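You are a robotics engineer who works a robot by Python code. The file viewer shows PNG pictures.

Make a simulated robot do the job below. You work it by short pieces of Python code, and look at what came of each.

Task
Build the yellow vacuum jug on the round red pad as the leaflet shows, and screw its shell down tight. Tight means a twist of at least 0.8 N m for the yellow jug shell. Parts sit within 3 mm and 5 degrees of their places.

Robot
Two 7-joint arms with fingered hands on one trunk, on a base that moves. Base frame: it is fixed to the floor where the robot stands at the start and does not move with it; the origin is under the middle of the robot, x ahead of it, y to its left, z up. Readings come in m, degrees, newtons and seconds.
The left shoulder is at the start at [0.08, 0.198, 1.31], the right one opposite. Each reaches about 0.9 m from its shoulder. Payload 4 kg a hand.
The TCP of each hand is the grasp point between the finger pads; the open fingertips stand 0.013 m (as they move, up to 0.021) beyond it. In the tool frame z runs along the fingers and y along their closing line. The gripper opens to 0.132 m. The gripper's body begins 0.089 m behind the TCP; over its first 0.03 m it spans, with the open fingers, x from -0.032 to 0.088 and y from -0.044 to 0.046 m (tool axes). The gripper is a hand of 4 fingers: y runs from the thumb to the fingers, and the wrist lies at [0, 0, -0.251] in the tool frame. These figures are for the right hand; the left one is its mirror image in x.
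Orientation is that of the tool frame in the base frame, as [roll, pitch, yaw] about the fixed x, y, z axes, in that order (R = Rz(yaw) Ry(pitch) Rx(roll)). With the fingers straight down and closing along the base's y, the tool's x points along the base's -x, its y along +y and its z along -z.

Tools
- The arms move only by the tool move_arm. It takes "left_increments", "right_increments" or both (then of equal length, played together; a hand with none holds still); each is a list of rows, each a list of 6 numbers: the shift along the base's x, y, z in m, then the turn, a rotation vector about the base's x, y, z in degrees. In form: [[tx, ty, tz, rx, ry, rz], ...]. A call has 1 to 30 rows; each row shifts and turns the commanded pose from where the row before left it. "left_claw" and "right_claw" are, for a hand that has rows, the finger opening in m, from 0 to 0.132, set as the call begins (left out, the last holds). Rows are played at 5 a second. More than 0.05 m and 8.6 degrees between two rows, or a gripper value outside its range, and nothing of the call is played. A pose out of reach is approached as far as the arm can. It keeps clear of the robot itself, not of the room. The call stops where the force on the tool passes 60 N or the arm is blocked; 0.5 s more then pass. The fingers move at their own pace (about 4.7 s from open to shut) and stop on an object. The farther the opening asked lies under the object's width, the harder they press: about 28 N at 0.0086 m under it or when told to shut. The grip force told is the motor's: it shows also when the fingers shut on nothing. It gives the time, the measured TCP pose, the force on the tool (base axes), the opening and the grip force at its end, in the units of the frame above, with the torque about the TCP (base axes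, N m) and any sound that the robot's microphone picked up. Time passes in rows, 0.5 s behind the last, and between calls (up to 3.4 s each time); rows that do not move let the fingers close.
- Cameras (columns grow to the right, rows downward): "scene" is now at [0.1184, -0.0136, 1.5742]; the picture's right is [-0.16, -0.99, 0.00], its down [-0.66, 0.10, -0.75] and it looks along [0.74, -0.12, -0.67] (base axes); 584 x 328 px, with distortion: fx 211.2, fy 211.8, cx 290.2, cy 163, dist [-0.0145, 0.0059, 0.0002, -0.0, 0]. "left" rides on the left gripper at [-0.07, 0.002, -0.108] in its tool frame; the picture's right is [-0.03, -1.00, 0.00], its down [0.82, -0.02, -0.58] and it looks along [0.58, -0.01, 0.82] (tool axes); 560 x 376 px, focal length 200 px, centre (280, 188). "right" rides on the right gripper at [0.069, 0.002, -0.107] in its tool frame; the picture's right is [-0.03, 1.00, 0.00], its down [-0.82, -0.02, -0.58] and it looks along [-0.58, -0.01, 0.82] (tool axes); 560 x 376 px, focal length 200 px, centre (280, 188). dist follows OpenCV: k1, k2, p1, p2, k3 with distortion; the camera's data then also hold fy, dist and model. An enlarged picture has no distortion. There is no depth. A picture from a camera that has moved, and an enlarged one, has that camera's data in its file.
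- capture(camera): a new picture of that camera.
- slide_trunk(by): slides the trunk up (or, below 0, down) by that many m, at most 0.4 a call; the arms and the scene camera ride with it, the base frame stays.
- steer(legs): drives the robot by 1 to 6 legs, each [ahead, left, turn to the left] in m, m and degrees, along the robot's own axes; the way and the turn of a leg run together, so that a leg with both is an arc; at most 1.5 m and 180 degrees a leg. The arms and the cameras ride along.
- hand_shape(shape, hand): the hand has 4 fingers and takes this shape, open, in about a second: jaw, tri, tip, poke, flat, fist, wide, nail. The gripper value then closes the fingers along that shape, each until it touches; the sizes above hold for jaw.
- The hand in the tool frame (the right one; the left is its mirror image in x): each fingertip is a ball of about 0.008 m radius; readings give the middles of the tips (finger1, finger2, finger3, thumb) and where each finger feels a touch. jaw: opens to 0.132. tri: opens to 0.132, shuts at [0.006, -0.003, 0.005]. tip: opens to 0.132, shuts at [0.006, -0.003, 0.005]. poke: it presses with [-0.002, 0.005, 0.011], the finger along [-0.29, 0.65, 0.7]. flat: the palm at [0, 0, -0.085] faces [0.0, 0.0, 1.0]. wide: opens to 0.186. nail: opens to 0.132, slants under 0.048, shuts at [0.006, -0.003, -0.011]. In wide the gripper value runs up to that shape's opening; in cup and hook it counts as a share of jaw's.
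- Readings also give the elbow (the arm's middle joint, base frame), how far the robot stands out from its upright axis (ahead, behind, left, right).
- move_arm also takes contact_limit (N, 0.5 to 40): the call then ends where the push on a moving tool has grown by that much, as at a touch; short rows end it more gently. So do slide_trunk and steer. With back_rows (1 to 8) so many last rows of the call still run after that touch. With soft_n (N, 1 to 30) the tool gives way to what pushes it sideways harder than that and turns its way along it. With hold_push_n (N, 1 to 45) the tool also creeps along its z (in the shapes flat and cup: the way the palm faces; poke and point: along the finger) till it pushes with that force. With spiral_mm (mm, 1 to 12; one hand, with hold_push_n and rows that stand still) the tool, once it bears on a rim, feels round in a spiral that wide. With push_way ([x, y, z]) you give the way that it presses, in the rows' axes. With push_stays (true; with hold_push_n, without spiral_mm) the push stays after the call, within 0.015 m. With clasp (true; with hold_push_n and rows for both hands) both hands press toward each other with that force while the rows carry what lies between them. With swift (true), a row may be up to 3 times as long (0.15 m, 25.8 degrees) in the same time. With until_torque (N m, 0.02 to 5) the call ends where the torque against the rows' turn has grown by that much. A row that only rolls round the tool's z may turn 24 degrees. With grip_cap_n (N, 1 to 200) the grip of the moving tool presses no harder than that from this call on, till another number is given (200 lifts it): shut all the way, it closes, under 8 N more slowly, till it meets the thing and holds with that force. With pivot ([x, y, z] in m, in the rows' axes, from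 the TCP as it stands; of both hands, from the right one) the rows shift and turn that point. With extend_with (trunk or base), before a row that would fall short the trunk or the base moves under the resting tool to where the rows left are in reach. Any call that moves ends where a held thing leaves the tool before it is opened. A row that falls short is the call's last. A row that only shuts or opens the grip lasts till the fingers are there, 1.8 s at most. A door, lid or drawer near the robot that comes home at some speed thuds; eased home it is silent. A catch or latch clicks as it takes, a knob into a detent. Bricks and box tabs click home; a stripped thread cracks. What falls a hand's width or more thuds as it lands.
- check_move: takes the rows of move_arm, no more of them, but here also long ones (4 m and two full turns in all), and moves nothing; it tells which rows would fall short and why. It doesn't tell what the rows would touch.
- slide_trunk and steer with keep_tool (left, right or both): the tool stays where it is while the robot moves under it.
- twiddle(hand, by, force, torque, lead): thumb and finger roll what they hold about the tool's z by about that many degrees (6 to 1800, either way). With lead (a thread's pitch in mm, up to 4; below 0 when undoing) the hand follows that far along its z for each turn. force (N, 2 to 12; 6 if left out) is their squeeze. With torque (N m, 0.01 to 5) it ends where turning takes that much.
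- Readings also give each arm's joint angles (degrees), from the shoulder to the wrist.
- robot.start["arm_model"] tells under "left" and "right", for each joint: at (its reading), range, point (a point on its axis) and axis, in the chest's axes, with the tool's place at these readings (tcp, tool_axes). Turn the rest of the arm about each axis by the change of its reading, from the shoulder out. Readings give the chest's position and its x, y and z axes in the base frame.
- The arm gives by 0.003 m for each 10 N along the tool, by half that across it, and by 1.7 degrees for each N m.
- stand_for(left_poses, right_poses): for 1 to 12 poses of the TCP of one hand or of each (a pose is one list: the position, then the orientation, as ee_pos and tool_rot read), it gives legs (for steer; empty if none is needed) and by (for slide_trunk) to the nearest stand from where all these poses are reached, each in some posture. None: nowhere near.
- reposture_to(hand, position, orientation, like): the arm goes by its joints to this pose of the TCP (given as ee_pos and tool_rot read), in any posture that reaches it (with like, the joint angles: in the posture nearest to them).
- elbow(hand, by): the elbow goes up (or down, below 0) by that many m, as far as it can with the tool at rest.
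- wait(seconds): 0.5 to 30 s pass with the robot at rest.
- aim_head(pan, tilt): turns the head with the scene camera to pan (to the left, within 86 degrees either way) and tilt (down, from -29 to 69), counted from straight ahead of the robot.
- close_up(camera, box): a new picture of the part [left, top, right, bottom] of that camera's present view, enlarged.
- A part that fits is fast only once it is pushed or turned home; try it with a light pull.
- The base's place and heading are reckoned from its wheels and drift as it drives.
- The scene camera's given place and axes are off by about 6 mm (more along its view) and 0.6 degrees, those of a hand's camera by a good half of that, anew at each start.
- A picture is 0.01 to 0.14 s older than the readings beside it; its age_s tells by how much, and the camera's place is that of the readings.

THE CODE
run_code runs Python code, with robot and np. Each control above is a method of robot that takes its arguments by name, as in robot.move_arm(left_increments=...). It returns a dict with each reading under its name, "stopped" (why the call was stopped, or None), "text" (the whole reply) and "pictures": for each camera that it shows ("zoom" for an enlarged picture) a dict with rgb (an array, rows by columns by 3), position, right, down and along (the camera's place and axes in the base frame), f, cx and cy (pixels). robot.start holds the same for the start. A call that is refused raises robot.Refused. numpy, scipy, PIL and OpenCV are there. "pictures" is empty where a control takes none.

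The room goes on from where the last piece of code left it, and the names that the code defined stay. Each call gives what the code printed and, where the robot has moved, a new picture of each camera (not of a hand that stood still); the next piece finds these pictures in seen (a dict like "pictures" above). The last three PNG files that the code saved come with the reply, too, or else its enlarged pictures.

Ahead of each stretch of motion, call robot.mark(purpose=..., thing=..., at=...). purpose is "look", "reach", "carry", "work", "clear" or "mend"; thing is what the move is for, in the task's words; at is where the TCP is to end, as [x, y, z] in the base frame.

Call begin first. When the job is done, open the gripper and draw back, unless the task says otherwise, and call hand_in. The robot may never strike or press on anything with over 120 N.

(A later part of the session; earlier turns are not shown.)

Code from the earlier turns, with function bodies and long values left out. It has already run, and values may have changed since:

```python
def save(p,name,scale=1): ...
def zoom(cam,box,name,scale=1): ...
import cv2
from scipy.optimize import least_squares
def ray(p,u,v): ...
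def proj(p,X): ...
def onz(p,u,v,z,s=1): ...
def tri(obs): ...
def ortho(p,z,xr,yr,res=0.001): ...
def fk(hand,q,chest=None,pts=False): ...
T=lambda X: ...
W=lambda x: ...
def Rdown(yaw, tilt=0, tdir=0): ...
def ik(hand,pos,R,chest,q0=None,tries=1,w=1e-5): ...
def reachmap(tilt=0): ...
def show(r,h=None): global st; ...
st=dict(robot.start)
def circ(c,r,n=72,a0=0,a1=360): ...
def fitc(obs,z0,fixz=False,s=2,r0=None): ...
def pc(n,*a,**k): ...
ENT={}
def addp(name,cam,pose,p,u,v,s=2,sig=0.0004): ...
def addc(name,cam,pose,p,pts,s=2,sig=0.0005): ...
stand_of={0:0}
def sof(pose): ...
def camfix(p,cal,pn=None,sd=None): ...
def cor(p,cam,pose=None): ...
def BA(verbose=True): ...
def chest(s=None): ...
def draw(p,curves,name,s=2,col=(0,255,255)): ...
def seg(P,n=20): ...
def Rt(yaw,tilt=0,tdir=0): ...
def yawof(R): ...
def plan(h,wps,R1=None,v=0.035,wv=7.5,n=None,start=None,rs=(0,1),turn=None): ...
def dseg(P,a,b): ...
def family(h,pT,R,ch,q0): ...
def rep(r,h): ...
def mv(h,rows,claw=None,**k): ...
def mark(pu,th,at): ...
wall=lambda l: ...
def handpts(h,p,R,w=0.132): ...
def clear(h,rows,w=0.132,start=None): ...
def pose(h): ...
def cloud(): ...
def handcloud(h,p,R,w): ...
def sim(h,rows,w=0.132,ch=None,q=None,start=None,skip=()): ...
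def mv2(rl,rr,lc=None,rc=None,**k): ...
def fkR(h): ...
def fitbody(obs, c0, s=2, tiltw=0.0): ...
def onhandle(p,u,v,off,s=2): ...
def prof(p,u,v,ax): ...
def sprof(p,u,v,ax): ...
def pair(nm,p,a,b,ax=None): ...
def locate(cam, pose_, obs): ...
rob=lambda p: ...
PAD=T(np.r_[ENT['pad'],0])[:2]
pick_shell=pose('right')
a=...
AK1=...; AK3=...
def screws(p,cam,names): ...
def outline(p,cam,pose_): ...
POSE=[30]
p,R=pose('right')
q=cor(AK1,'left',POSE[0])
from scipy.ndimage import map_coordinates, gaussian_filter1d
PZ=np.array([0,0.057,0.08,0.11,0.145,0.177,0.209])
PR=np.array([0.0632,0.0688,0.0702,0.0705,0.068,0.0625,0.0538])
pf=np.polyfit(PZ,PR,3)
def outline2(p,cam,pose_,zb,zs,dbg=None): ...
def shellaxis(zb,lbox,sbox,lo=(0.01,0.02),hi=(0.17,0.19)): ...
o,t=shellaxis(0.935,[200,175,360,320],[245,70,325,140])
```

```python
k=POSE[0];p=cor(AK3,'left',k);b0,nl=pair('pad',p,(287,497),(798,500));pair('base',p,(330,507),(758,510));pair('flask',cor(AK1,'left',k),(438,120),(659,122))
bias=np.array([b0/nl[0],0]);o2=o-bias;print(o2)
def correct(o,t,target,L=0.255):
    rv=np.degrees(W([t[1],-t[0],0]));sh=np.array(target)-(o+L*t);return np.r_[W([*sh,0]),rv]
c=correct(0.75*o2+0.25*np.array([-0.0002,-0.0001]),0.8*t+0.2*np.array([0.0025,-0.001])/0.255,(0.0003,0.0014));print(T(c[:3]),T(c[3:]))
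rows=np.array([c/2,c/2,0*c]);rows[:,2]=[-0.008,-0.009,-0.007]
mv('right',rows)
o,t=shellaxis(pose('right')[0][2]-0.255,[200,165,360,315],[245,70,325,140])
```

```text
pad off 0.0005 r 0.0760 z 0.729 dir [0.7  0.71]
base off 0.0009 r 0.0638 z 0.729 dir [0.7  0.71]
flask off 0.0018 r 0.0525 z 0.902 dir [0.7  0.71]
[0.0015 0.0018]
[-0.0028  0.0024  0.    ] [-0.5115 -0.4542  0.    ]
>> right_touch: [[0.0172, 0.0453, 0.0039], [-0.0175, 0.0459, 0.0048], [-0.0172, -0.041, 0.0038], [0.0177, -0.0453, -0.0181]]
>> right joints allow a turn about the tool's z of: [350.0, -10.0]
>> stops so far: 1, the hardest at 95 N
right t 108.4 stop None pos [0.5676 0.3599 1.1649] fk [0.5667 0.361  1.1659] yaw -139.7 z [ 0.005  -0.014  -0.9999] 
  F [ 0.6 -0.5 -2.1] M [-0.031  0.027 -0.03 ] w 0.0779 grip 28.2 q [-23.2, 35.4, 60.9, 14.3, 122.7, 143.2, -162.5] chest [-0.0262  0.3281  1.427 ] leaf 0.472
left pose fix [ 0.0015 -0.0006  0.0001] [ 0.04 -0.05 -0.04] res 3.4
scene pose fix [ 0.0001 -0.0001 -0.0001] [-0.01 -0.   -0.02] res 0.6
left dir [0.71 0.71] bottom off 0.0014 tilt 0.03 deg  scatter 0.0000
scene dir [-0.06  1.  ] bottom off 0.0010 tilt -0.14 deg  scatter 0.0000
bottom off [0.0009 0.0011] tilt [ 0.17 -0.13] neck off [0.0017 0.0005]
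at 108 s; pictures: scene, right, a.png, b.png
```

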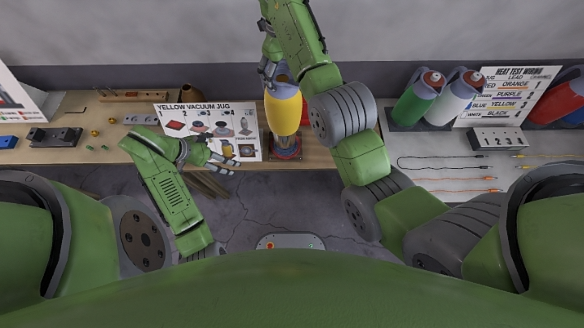

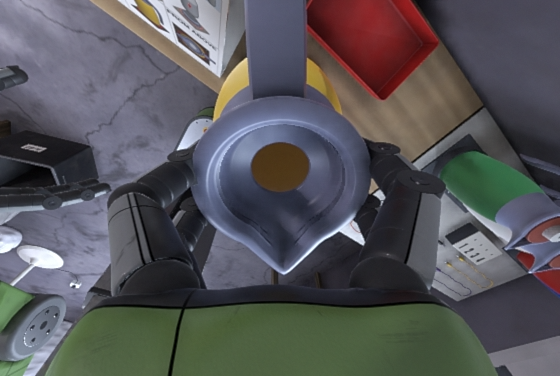

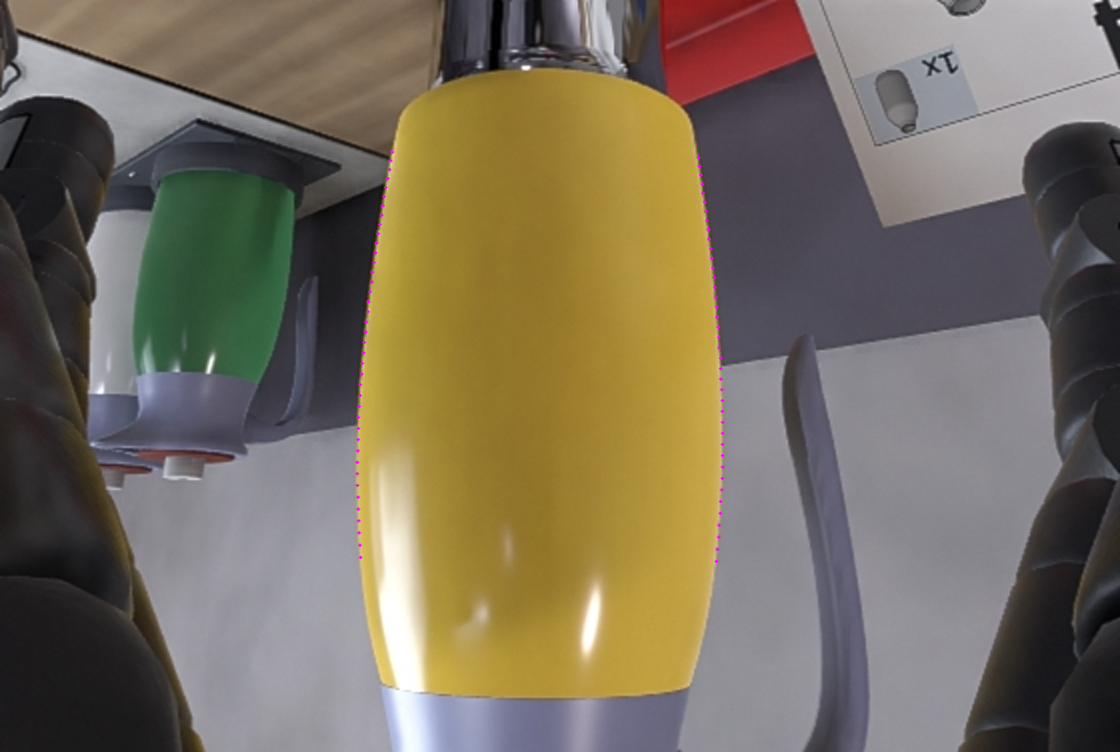

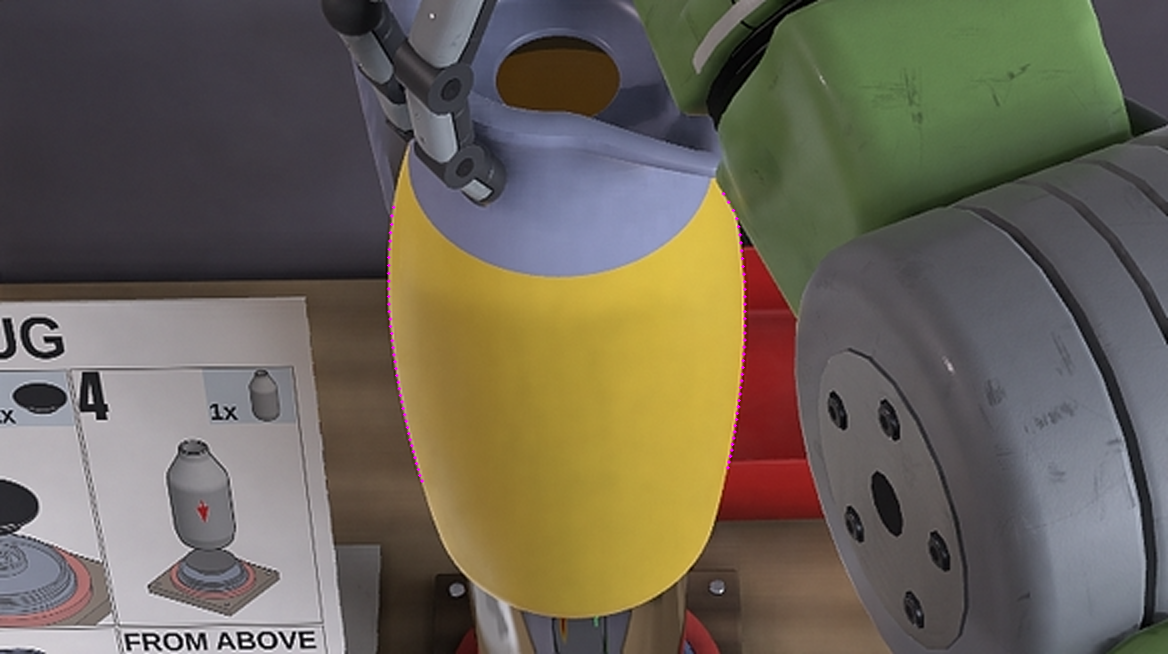

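```python
rows=np.zeros((30,6));rows[:,2]=-0.155/30
mv('right',rows,contact_limit=3.5)
o,t=shellaxis(pose('right')[0][2]-0.255,[200,100,360,240],[245,95,325,160])
AL1=zoom('right',[130,60,430,290],'c.png',2)
```

```text
>> right_touch: [[0.0172, 0.0445, 0.0046], [-0.0168, 0.0451, 0.0033], [-0.0167, -0.0394, 0.0036], [0.0169, -0.0459, -0.0206]]
>> right joints allow a turn about the tool's z of: [330.0, -30.0]
>> stops so far: 1, the hardest at 95 N
right t 115.2 stop None pos [0.5677 0.3592 1.0107] fk [0.5665 0.3599 1.0104] yaw -139.7 z [ 0.005  -0.014  -0.9999] 
  F [ 0.3  0.7 -2.1] M [-0.012  0.016  0.02 ] w 0.0784 grip 28.0 q [-23.1, 28.9, 41.4, 27.4, 137.8, 120.8, -147.3] chest [-0.0264  0.328   1.427 ] leaf 0.329
left pose fix [ 0.0018 -0.0006  0.0002] [ 0.06 -0.07 -0.05] res 4.4
scene pose fix [ 0.0001 -0.0001 -0.0001] [-0.   -0.   -0.02] res 0.7
left dir [0.71 0.71] bottom off 0.0006 tilt 0.04 deg  scatter 0.0001
scene dir [-0.06  1.  ] bottom off 0.0001 tilt -0.10 deg  scatter 0.0001
bottom off [0.0007 0.0001] tilt [ 0.15 -0.09] neck off [ 0.0014 -0.0003]
at 115 s; pictures: scene, right, a.png, b.png, c.png
```

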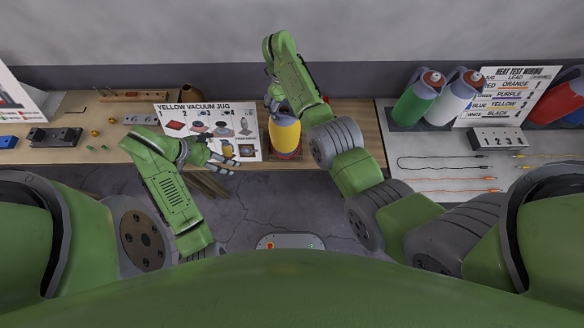

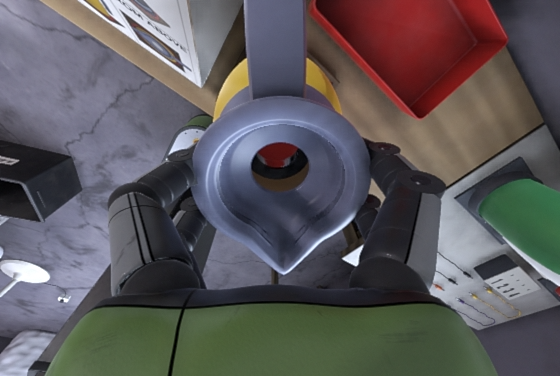

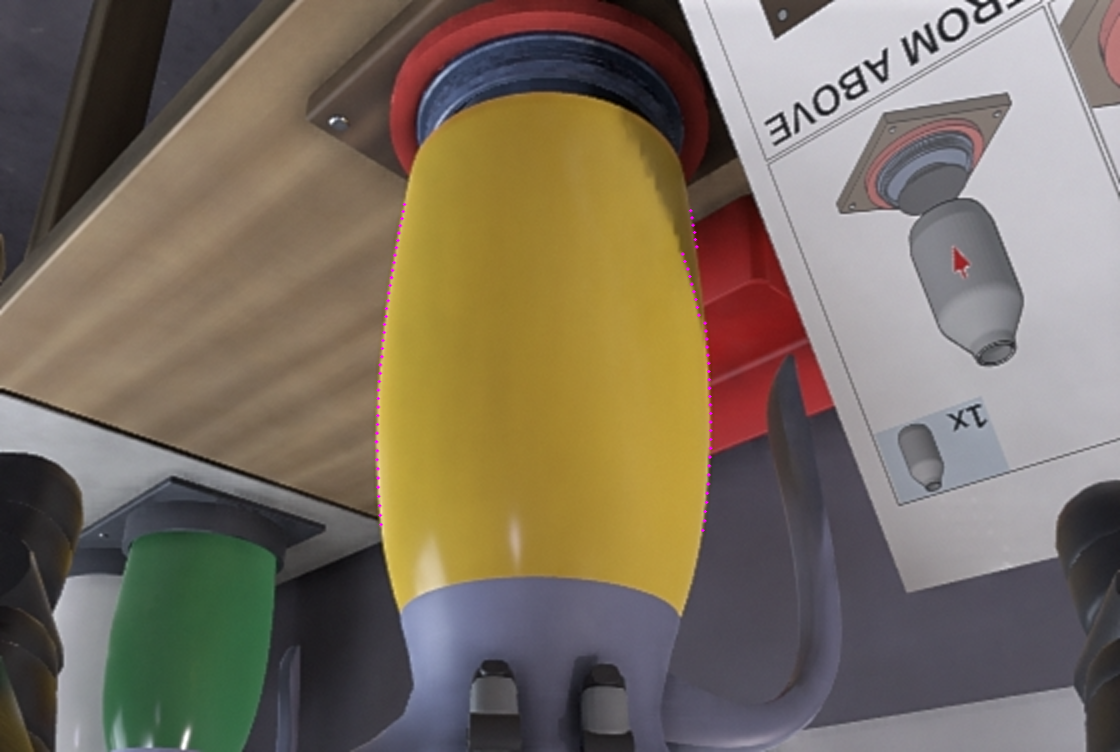

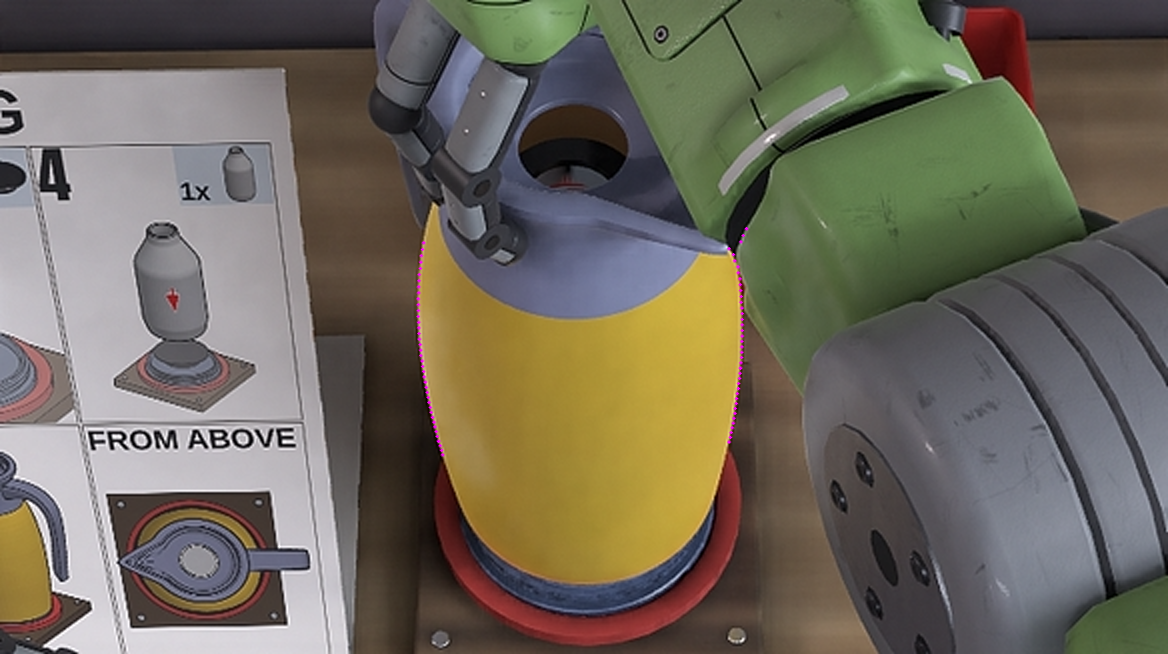

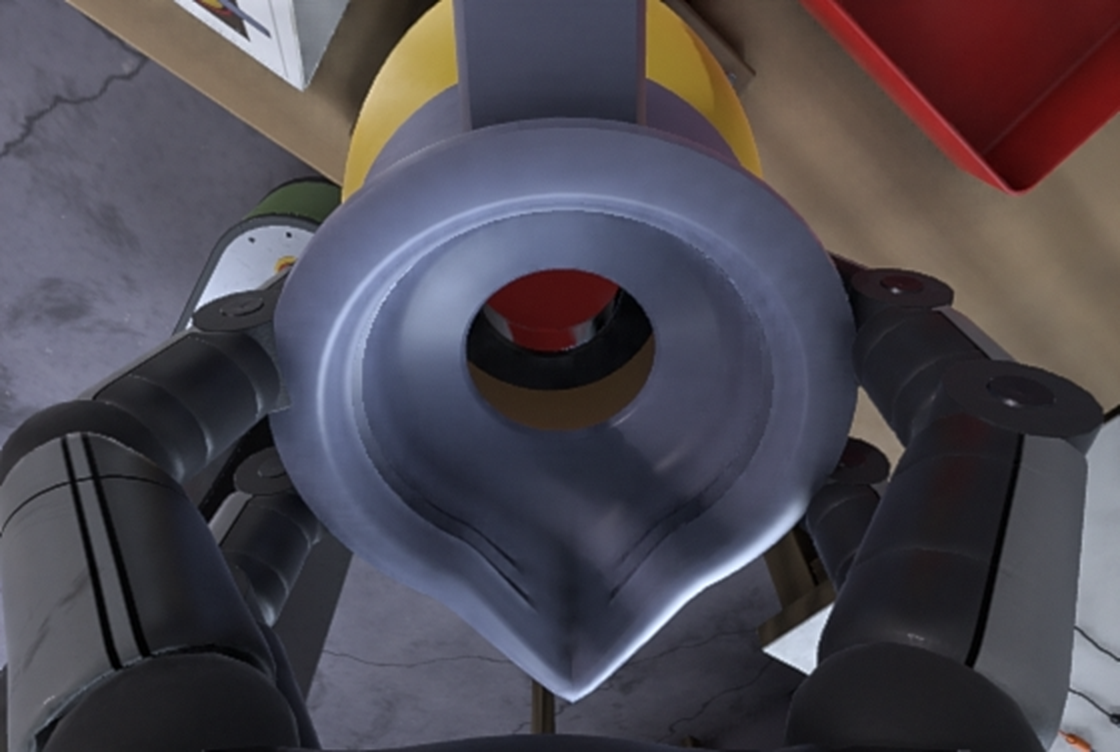

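```python
rows=np.array([np.r_[W([-0.0005,0.0004,-0.004]),0,0,0],[0,0,-0.004,0,0,0]]+[[0,0,-0.0016,0,0,0]]*15)
mv('right',rows,contact_limit=5)
o,t=shellaxis(pose('right')[0][2]-0.255,[200,90,360,230],[245,95,325,160])
AM1=zoom('left',[235,88,325,148],'c.png',2)
```

```text
>> right_touch: [[0.017, 0.0443, 0.0039], [-0.0171, 0.0435, 0.0036], [-0.0168, -0.0399, 0.0043], [0.0174, -0.0463, -0.0194]]
>> right joints allow a turn about the tool's z of: [320.0, -30.0]
>> stops so far: 1, the hardest at 95 N
>> stopped in row 11 (right hand): the force on the tool changed by as much as was asked; the commanded pose now lies on the row's line, as far along as the tool got
right t 118.0 stop stopped in row 11 (right hand): the force on the tool changed by as much as was asked; the commanded pose now lies on the row's line, as far along as the tool got pos [0.5663 0.3611 0.9928] fk [0.5658 0.3609 0.9937] yaw -139.7 z [ 0.0062 -0.0154 -0.9999] 
  F [-0.8  1.1  0.8] M [-0.016 -0.012  0.01 ] w 0.0784 grip 28.2 q [-23.2, 29.2, 38.7, 27.9, 139.5, 117.8, -145.5] chest [-0.0267  0.3282  1.427 ] leaf 0.314
left pose fix [ 0.0018 -0.0006  0.0001] [ 0.06 -0.07 -0.06] res 4.5
scene pose fix [ 0.0001 -0.0001 -0.0001] [-0.   -0.   -0.01] res 0.6
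left dir [0.71 0.71] bottom off 0.0014 tilt -0.10 deg  scatter 0.0001
scene dir [-0.06  1.  ] bottom off 0.0012 tilt -0.14 deg  scatter 0.0001
bottom off [0.0008 0.0013] tilt [ 0.   -0.14] neck off [0.0008 0.0006]
at 118 s; pictures: scene, right, a.png, b.png, c.png
```

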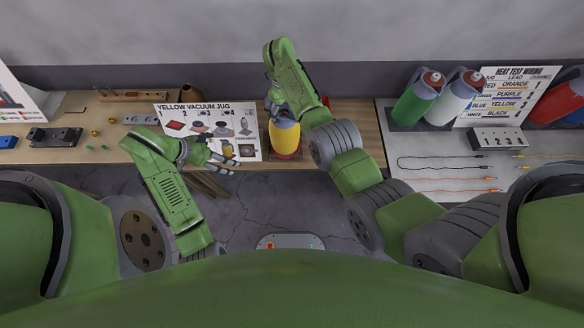

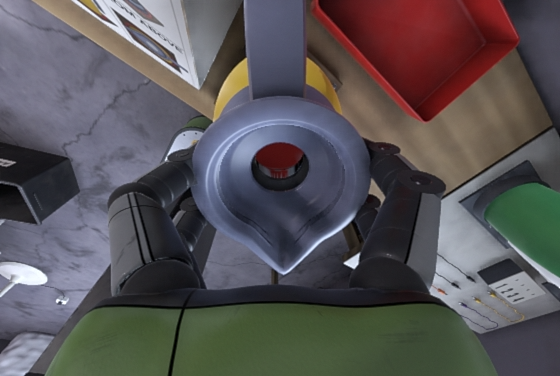

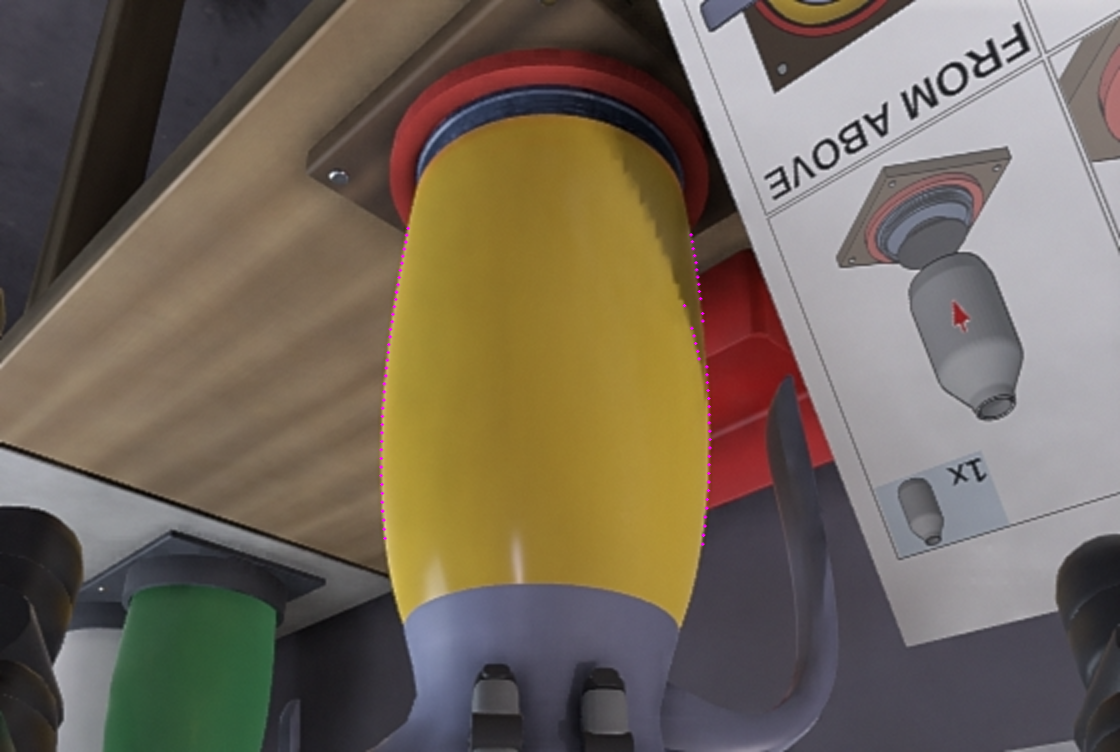

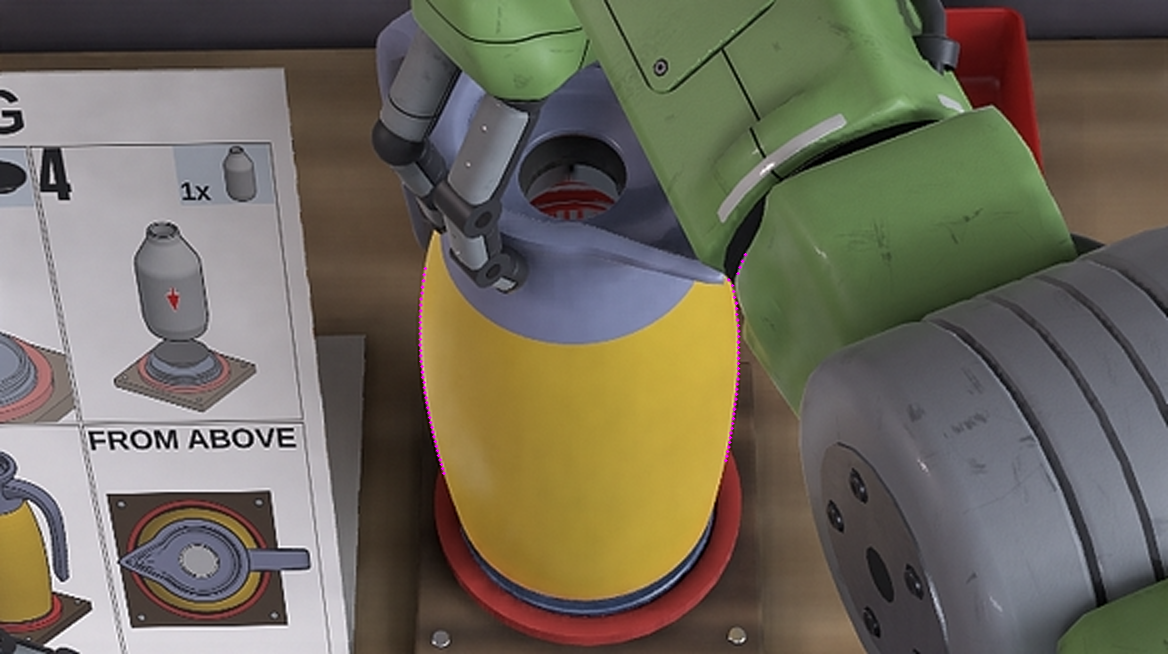

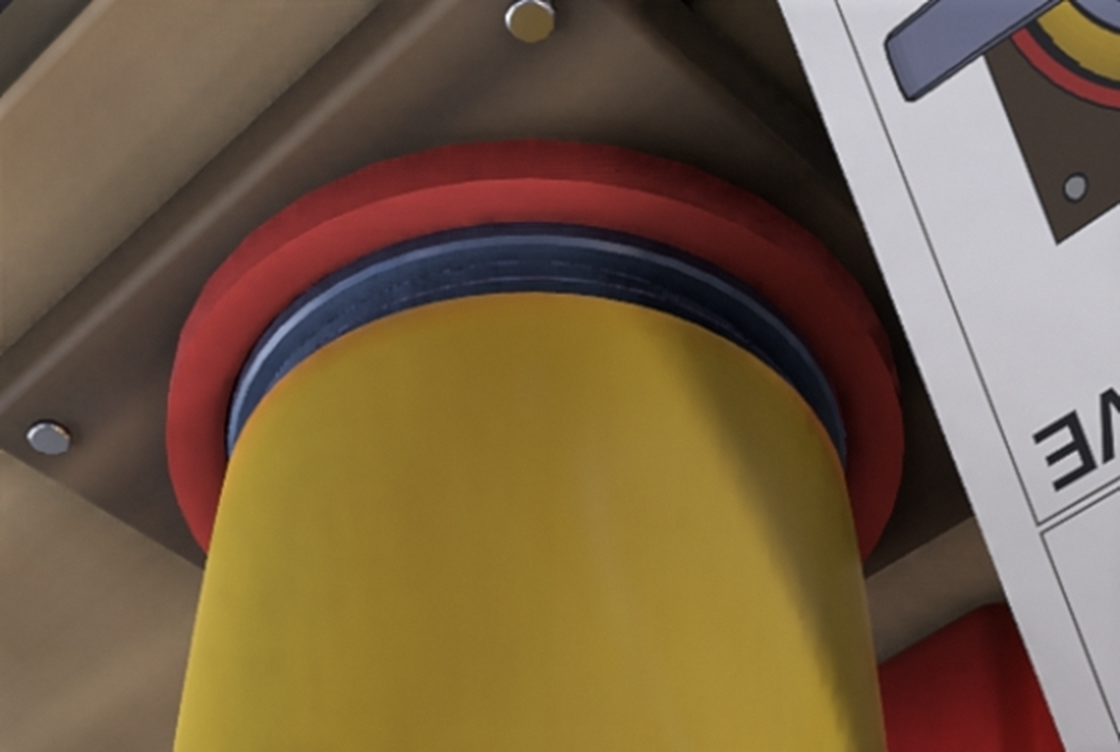

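```python
AM2=robot.close_up(camera='right',box=[130,60,430,290])['pictures']['zoom'];p=cor(AM2,'right')
g=fitbody([(p,0,0.0209,[(561,267),(464,351),(657,351),(561,437)]),(p,0.0277,0.0531,[(269,370),(858,370),(560,121)])],(0.57,0.36,0.983),tiltw=1)
Rr_=pose('right')[1];loc=Rr_.T@(W(g[:3])-np.array(st['right_ee_pos']));print('axis in tool',loc)
LOC=np.array([loc[0]*0.5,0.5*(loc[1]+0.002),0])
def turn(angles,push=5,**k):
    rows=np.zeros((len(angles),6));rows[:,5]=-np.array(angles,float)
    return mv('right',rows,pivot=(pose('right')[1]@LOC).tolist(),**({'hold_push_n':push} if push else {}),**k)
mark('work','yellow jug shell',(*PAD,0.985))
turn([3,6]+[8.4]*12+[6],until_torque=0.5)
AN1=zoom('left',[235,88,325,148],'a.png',2)
AN2=zoom('right',[130,60,430,290],'b.png',2)
```

```text
centre [0.57   0.3601 0.9835] tilt deg [0. 0.] err 0.00038
axis in tool [0.0019 0.0029 0.0087]
>> right_touch: [[0.0174, 0.0447, 0.0039], [-0.017, 0.0451, 0.004], [-0.0171, -0.04, 0.0045], [0.0174, -0.0455, -0.0177]]
>> right joints allow a turn about the tool's z of: [210.0, -150.0]
>> stops so far: 1, the hardest at 95 N
right t 121.5 stop None pos [0.5707 0.3607 0.9913] fk [0.5702 0.3598 0.9916] yaw 104.2 z [-0.0229  0.005  -0.9997] 
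  F [-1.4  2.2  2.1] M [0.112 0.361 0.06 ] w 0.0783 grip 28.2 q [-22.3, 35.6, 22.8, 40.2, 137.7, 123.7, -33.6] chest [-0.0268  0.327   1.427 ] leaf 0.311
at 121 s; pictures: scene, right, a.png, b.png
```

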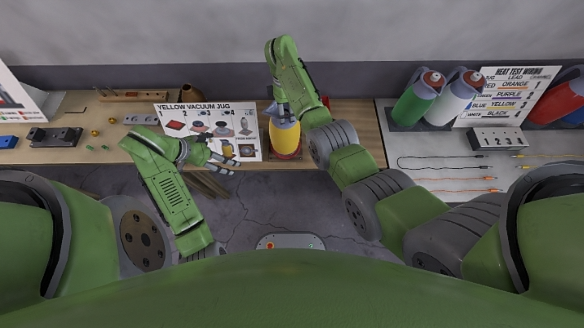

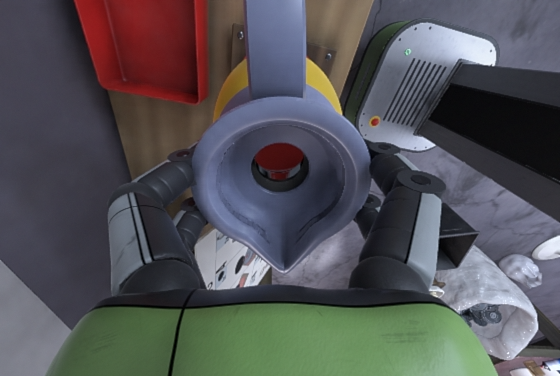

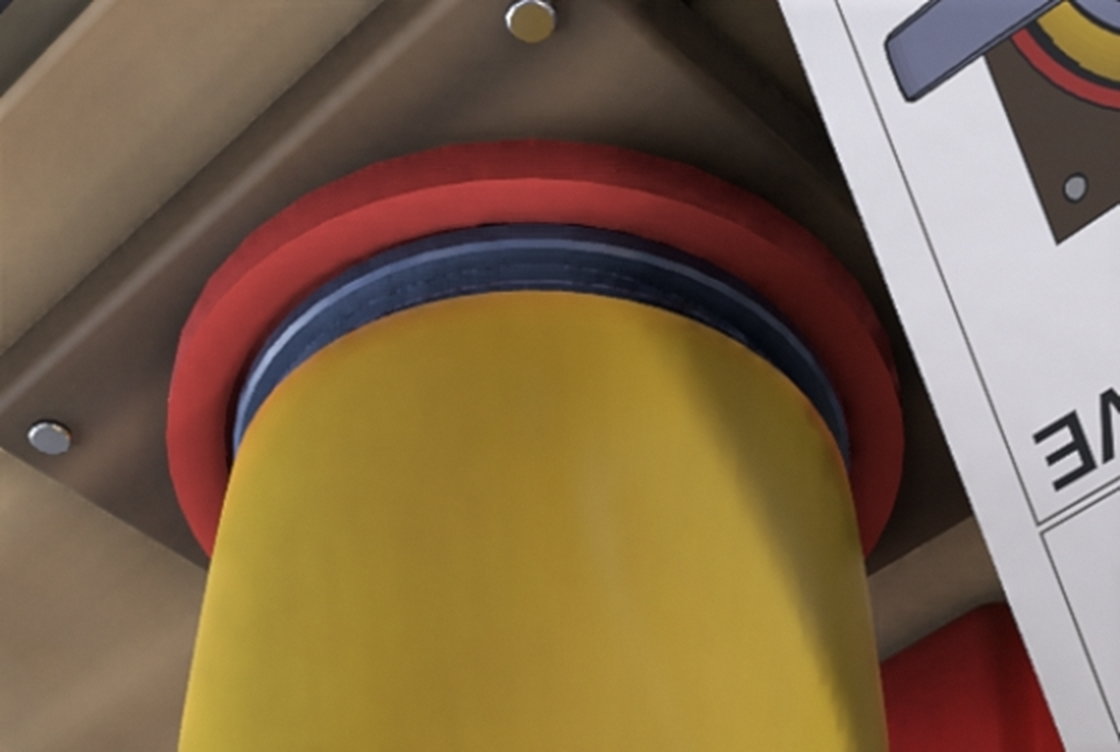

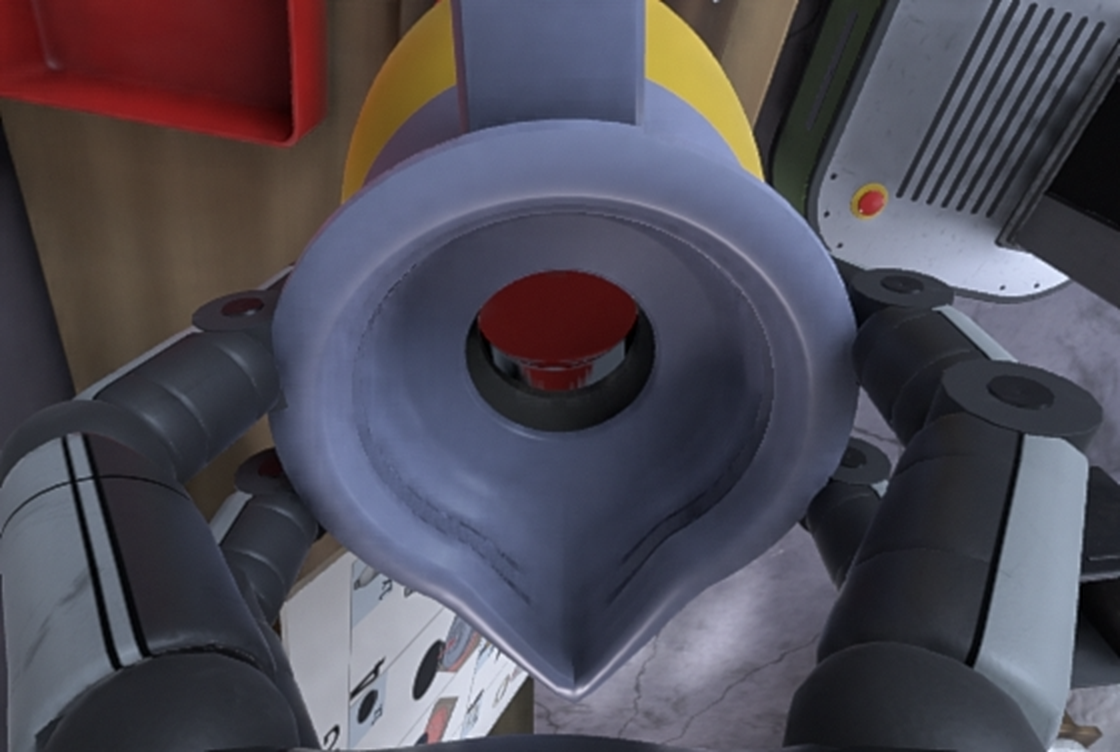

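```python
def shellaxis2(zb=None,lbox=[200,90,360,230],sbox=[245,95,325,160],lo=(0.07,0.02),hi=(0.19,0.15),dbg=False):
    zb=zb or pose('right')[0][2]-0.255;POSE[0]+=1;k=POSE[0];stand_of[k]=3
    cz=lambda c,b:robot.close_up(camera=c,box=b)['pictures']['zoom'];res=[]
    for i,(c,b) in enumerate((('left',lbox),('scene',sbox))):
        p=cz(c,b);O,n=outline2(p,c,k,zb,np.linspace(lo[i],hi[i],40),'ab'[i]+'.png' if dbg else None)
        f=least_squares(lambda f:np.polyval(f,O[:,0])-O[:,1],[0,0],loss='cauchy',f_scale=0.0003).x
        # reference: the red pad's outline in the same picture
        q=cor(p,c,k);im=p['rgb'].astype(float);red=(im[...,0]-im[...,1])/(im[...,0]+im[...,1]+10);nw=W([*n,0])[:2];e=[]
        for sg in(-1,1):
            s=np.linspace(0.072,0.081,91);uv=proj(q,np.c_[ENT['pad']+np.outer(sg*s,nw),np.full(91,0.720 if c=='left' else 0.718)])-0.5
            g=-gaussian_filter1d(map_coordinates(red,[uv[:,1],uv[:,0]],order=1),3,order=1);w=np.clip(g-0.5*g.max(),0,None);e.append((w*s).sum()/w.sum())
        ref=(e[1]-e[0])/2;f[1]-=ref;res.append((n,f));print(c,'pad ref %.4f r %.4f'%(ref,(e[0]+e[1])/2))
    Nn=np.array([r[0] for r in res]);o=np.linalg.solve(Nn,[r[1][1] for r in res]);t=np.linalg.solve(Nn,[r[1][0] for r in res])
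    print('bottom off',o,'tilt',np.degrees(t).round(2),'neck off',o+0.255*t);return o,t
o,t=shellaxis2()
p,R=pose('right');print('neck by arm',T(p+R@LOC)[:2]-PAD)
def gap(p,v_shell,v_fl,u=540):
    q=cor(p,'left');out=[]
    for v,r in((v_shell,0.0632),(v_fl,0.0632)):
        o_,d=ray(q,u/2,v/2);a=o_[:2]-ENT['pad'];t_=min(np.roots([d[:2]@d[:2],2*a@d[:2],a@a-r*r]).real);out.append(o_[2]+t_*d[2])
    print('shell edge %.4f flange %.4f gap %.4f'%(out[0],out[1],out[0]-out[1]))
gap(AM1,293,241);gap(AN1,290,245)
```

```text
left pad ref -0.0000 r 0.0781
scene pad ref 0.0005 r 0.0777
bottom off [0.0004 0.0008] tilt [-0.16 -0.18] neck off [-0.0003 -0.    ]
neck by arm [-0.0007 -0.    ]
shell edge 0.7375 flange 0.7246 gap 0.0129
shell edge 0.7380 flange 0.7268 gap 0.0112
at 121 s; pictures: 245_zoom.png, 246_zoom.png
```

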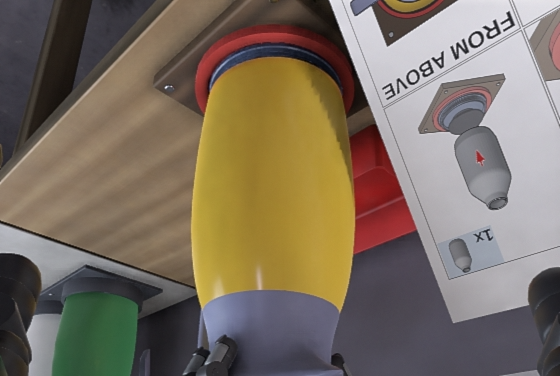

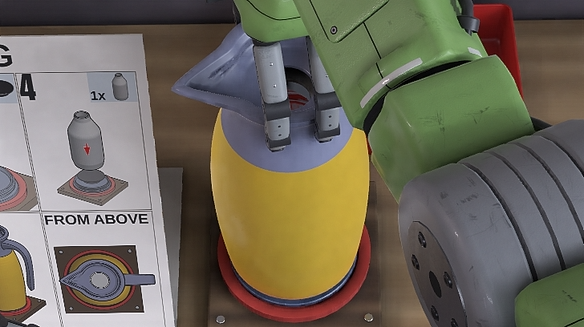

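```python
def turn(angles,push=5,relief=0.7,shift=(0,0),**k):
    rows=np.zeros((len(angles),6));rows[:,5]=-np.array(angles,float)
    M=np.array(st['right_wrist_torque']);rows[0,3:5]=np.clip(1.7*relief*M[:2],-0.8,0.8);rows[0,:3]=W([*shift,0])
    return mv('right',rows,pivot=(pose('right')[1]@LOC).tolist(),**({'hold_push_n':push} if push else {}),**k)
turn([4]+[8.4]*19+[6],until_torque=0.5)
AO1=zoom('left',[235,88,325,148],'a.png',2)
AO2=zoom('scene',[235,95,325,160],'b.png',2)
o,t=shellaxis2()
```

```text
>> right_touch: [[0.0171, 0.0454, 0.0043], [-0.0169, 0.0443, 0.0047], [-0.0173, -0.0401, 0.0047], [0.0169, -0.0446, -0.0175]]
>> right joints allow a turn about the tool's z of: [40.0, -310.0]
>> stops so far: 1, the hardest at 95 N
right t 126.2 stop None pos [0.5669 0.3561 0.9898] fk [0.567  0.3557 0.9898] yaw -65.5 z [ 0.026   0.0061 -0.9996] 
  F [1.4 1.5 2. ] M [ 0.121 -0.257  0.14 ] w 0.0784 grip 28.1 q [-22.5, 36.8, 9.1, 58.3, 133.6, 128.7, 133.0] chest [-0.0266  0.3272  1.427 ] leaf 0.315
left pad ref 0.0001 r 0.0781
scene pad ref 0.0008 r 0.0776
bottom off [-0.0055  0.    ] tilt [ 2.58 -0.17] neck off [ 0.006  -0.0007]
at 126 s; pictures: scene, right, a.png, b.png
```

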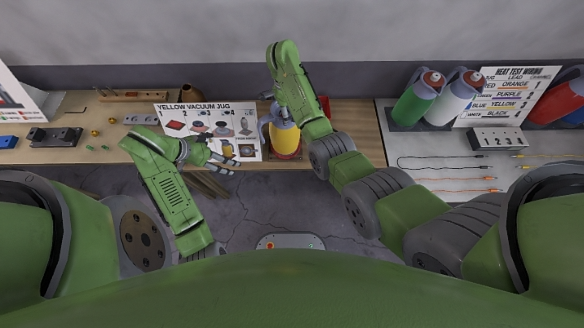

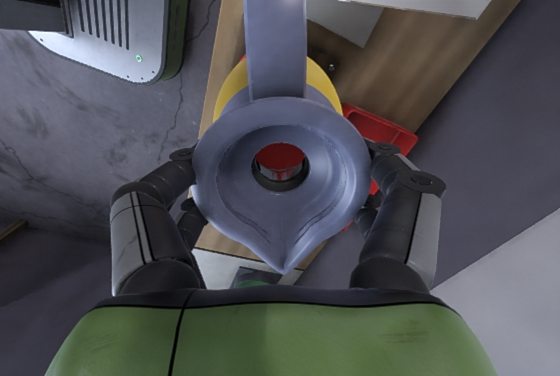

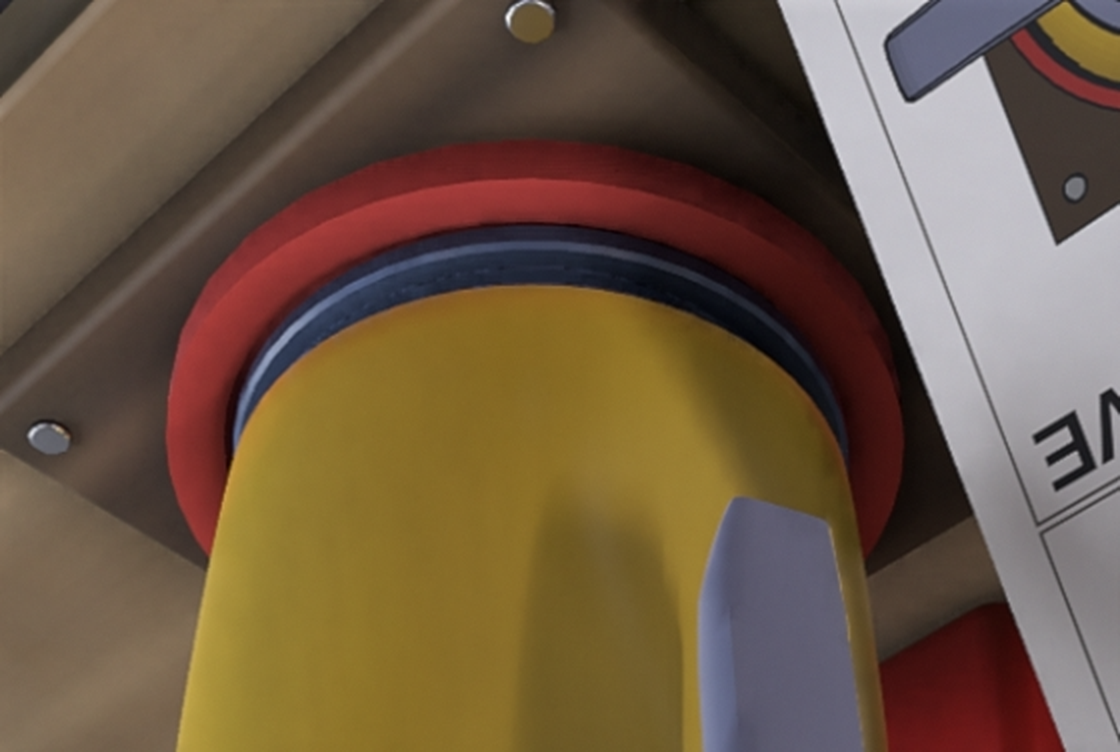

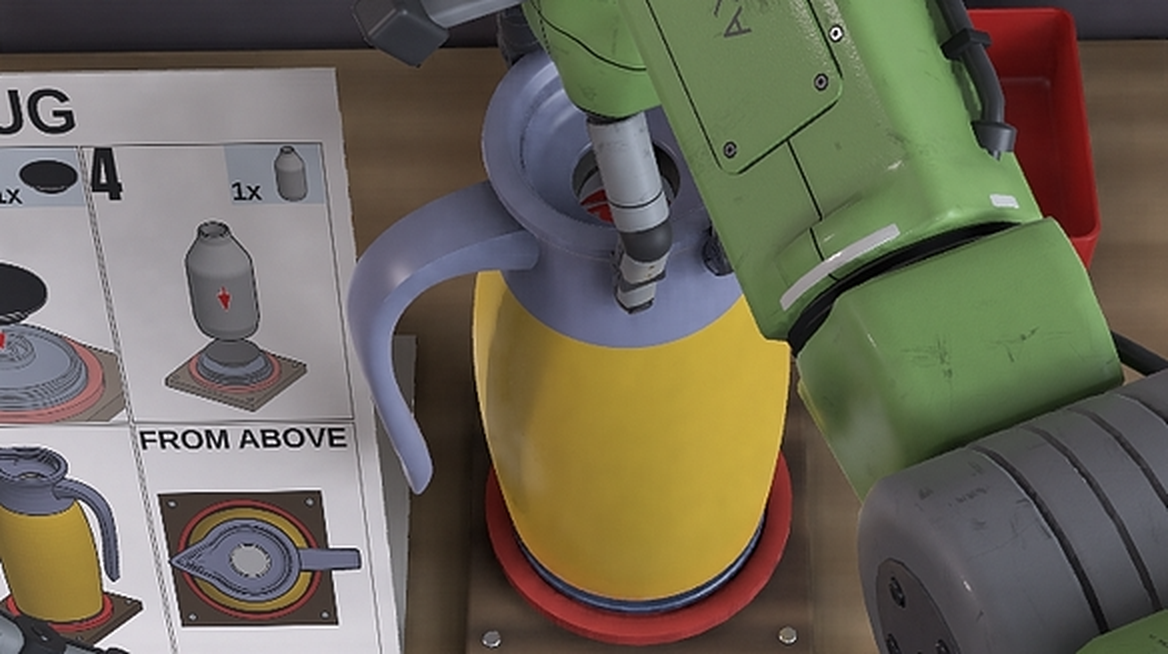

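```python
turn([4,5,5,5,5,5,4],until_torque=0.35)
AP1=zoom('scene',[235,95,325,160],'a.png',2)
AP2=zoom('left',[250,120,400,220],'b.png',2)
AP3=zoom('right',[130,60,430,290],'c.png',2)
```

```text
>> right_touch: [[0.017, 0.0452, 0.0037], [-0.0177, 0.0448, 0.0042], [-0.017, -0.0402, 0.004], [0.0164, -0.0451, -0.0172]]
>> right joints allow a turn about the tool's z of: [0.0, -350.0]
>> stops so far: 1, the hardest at 95 N
right t 128.1 stop None pos [0.5669 0.358  0.9891] fk [0.5668 0.3574 0.9897] yaw -98.2 z [ 0.0266 -0.0109 -0.9996] 
  F [0.3 1.3 2.5] M [-0.158 -0.002  0.11 ] w 0.0793 grip 28.1 q [-23.1, 38.3, 6.5, 59.4, 132.4, 129.1, 166.0] chest [-0.0267  0.3269  1.427 ] leaf 0.313
at 128 s; pictures: scene, right, a.png, b.png, c.png
```

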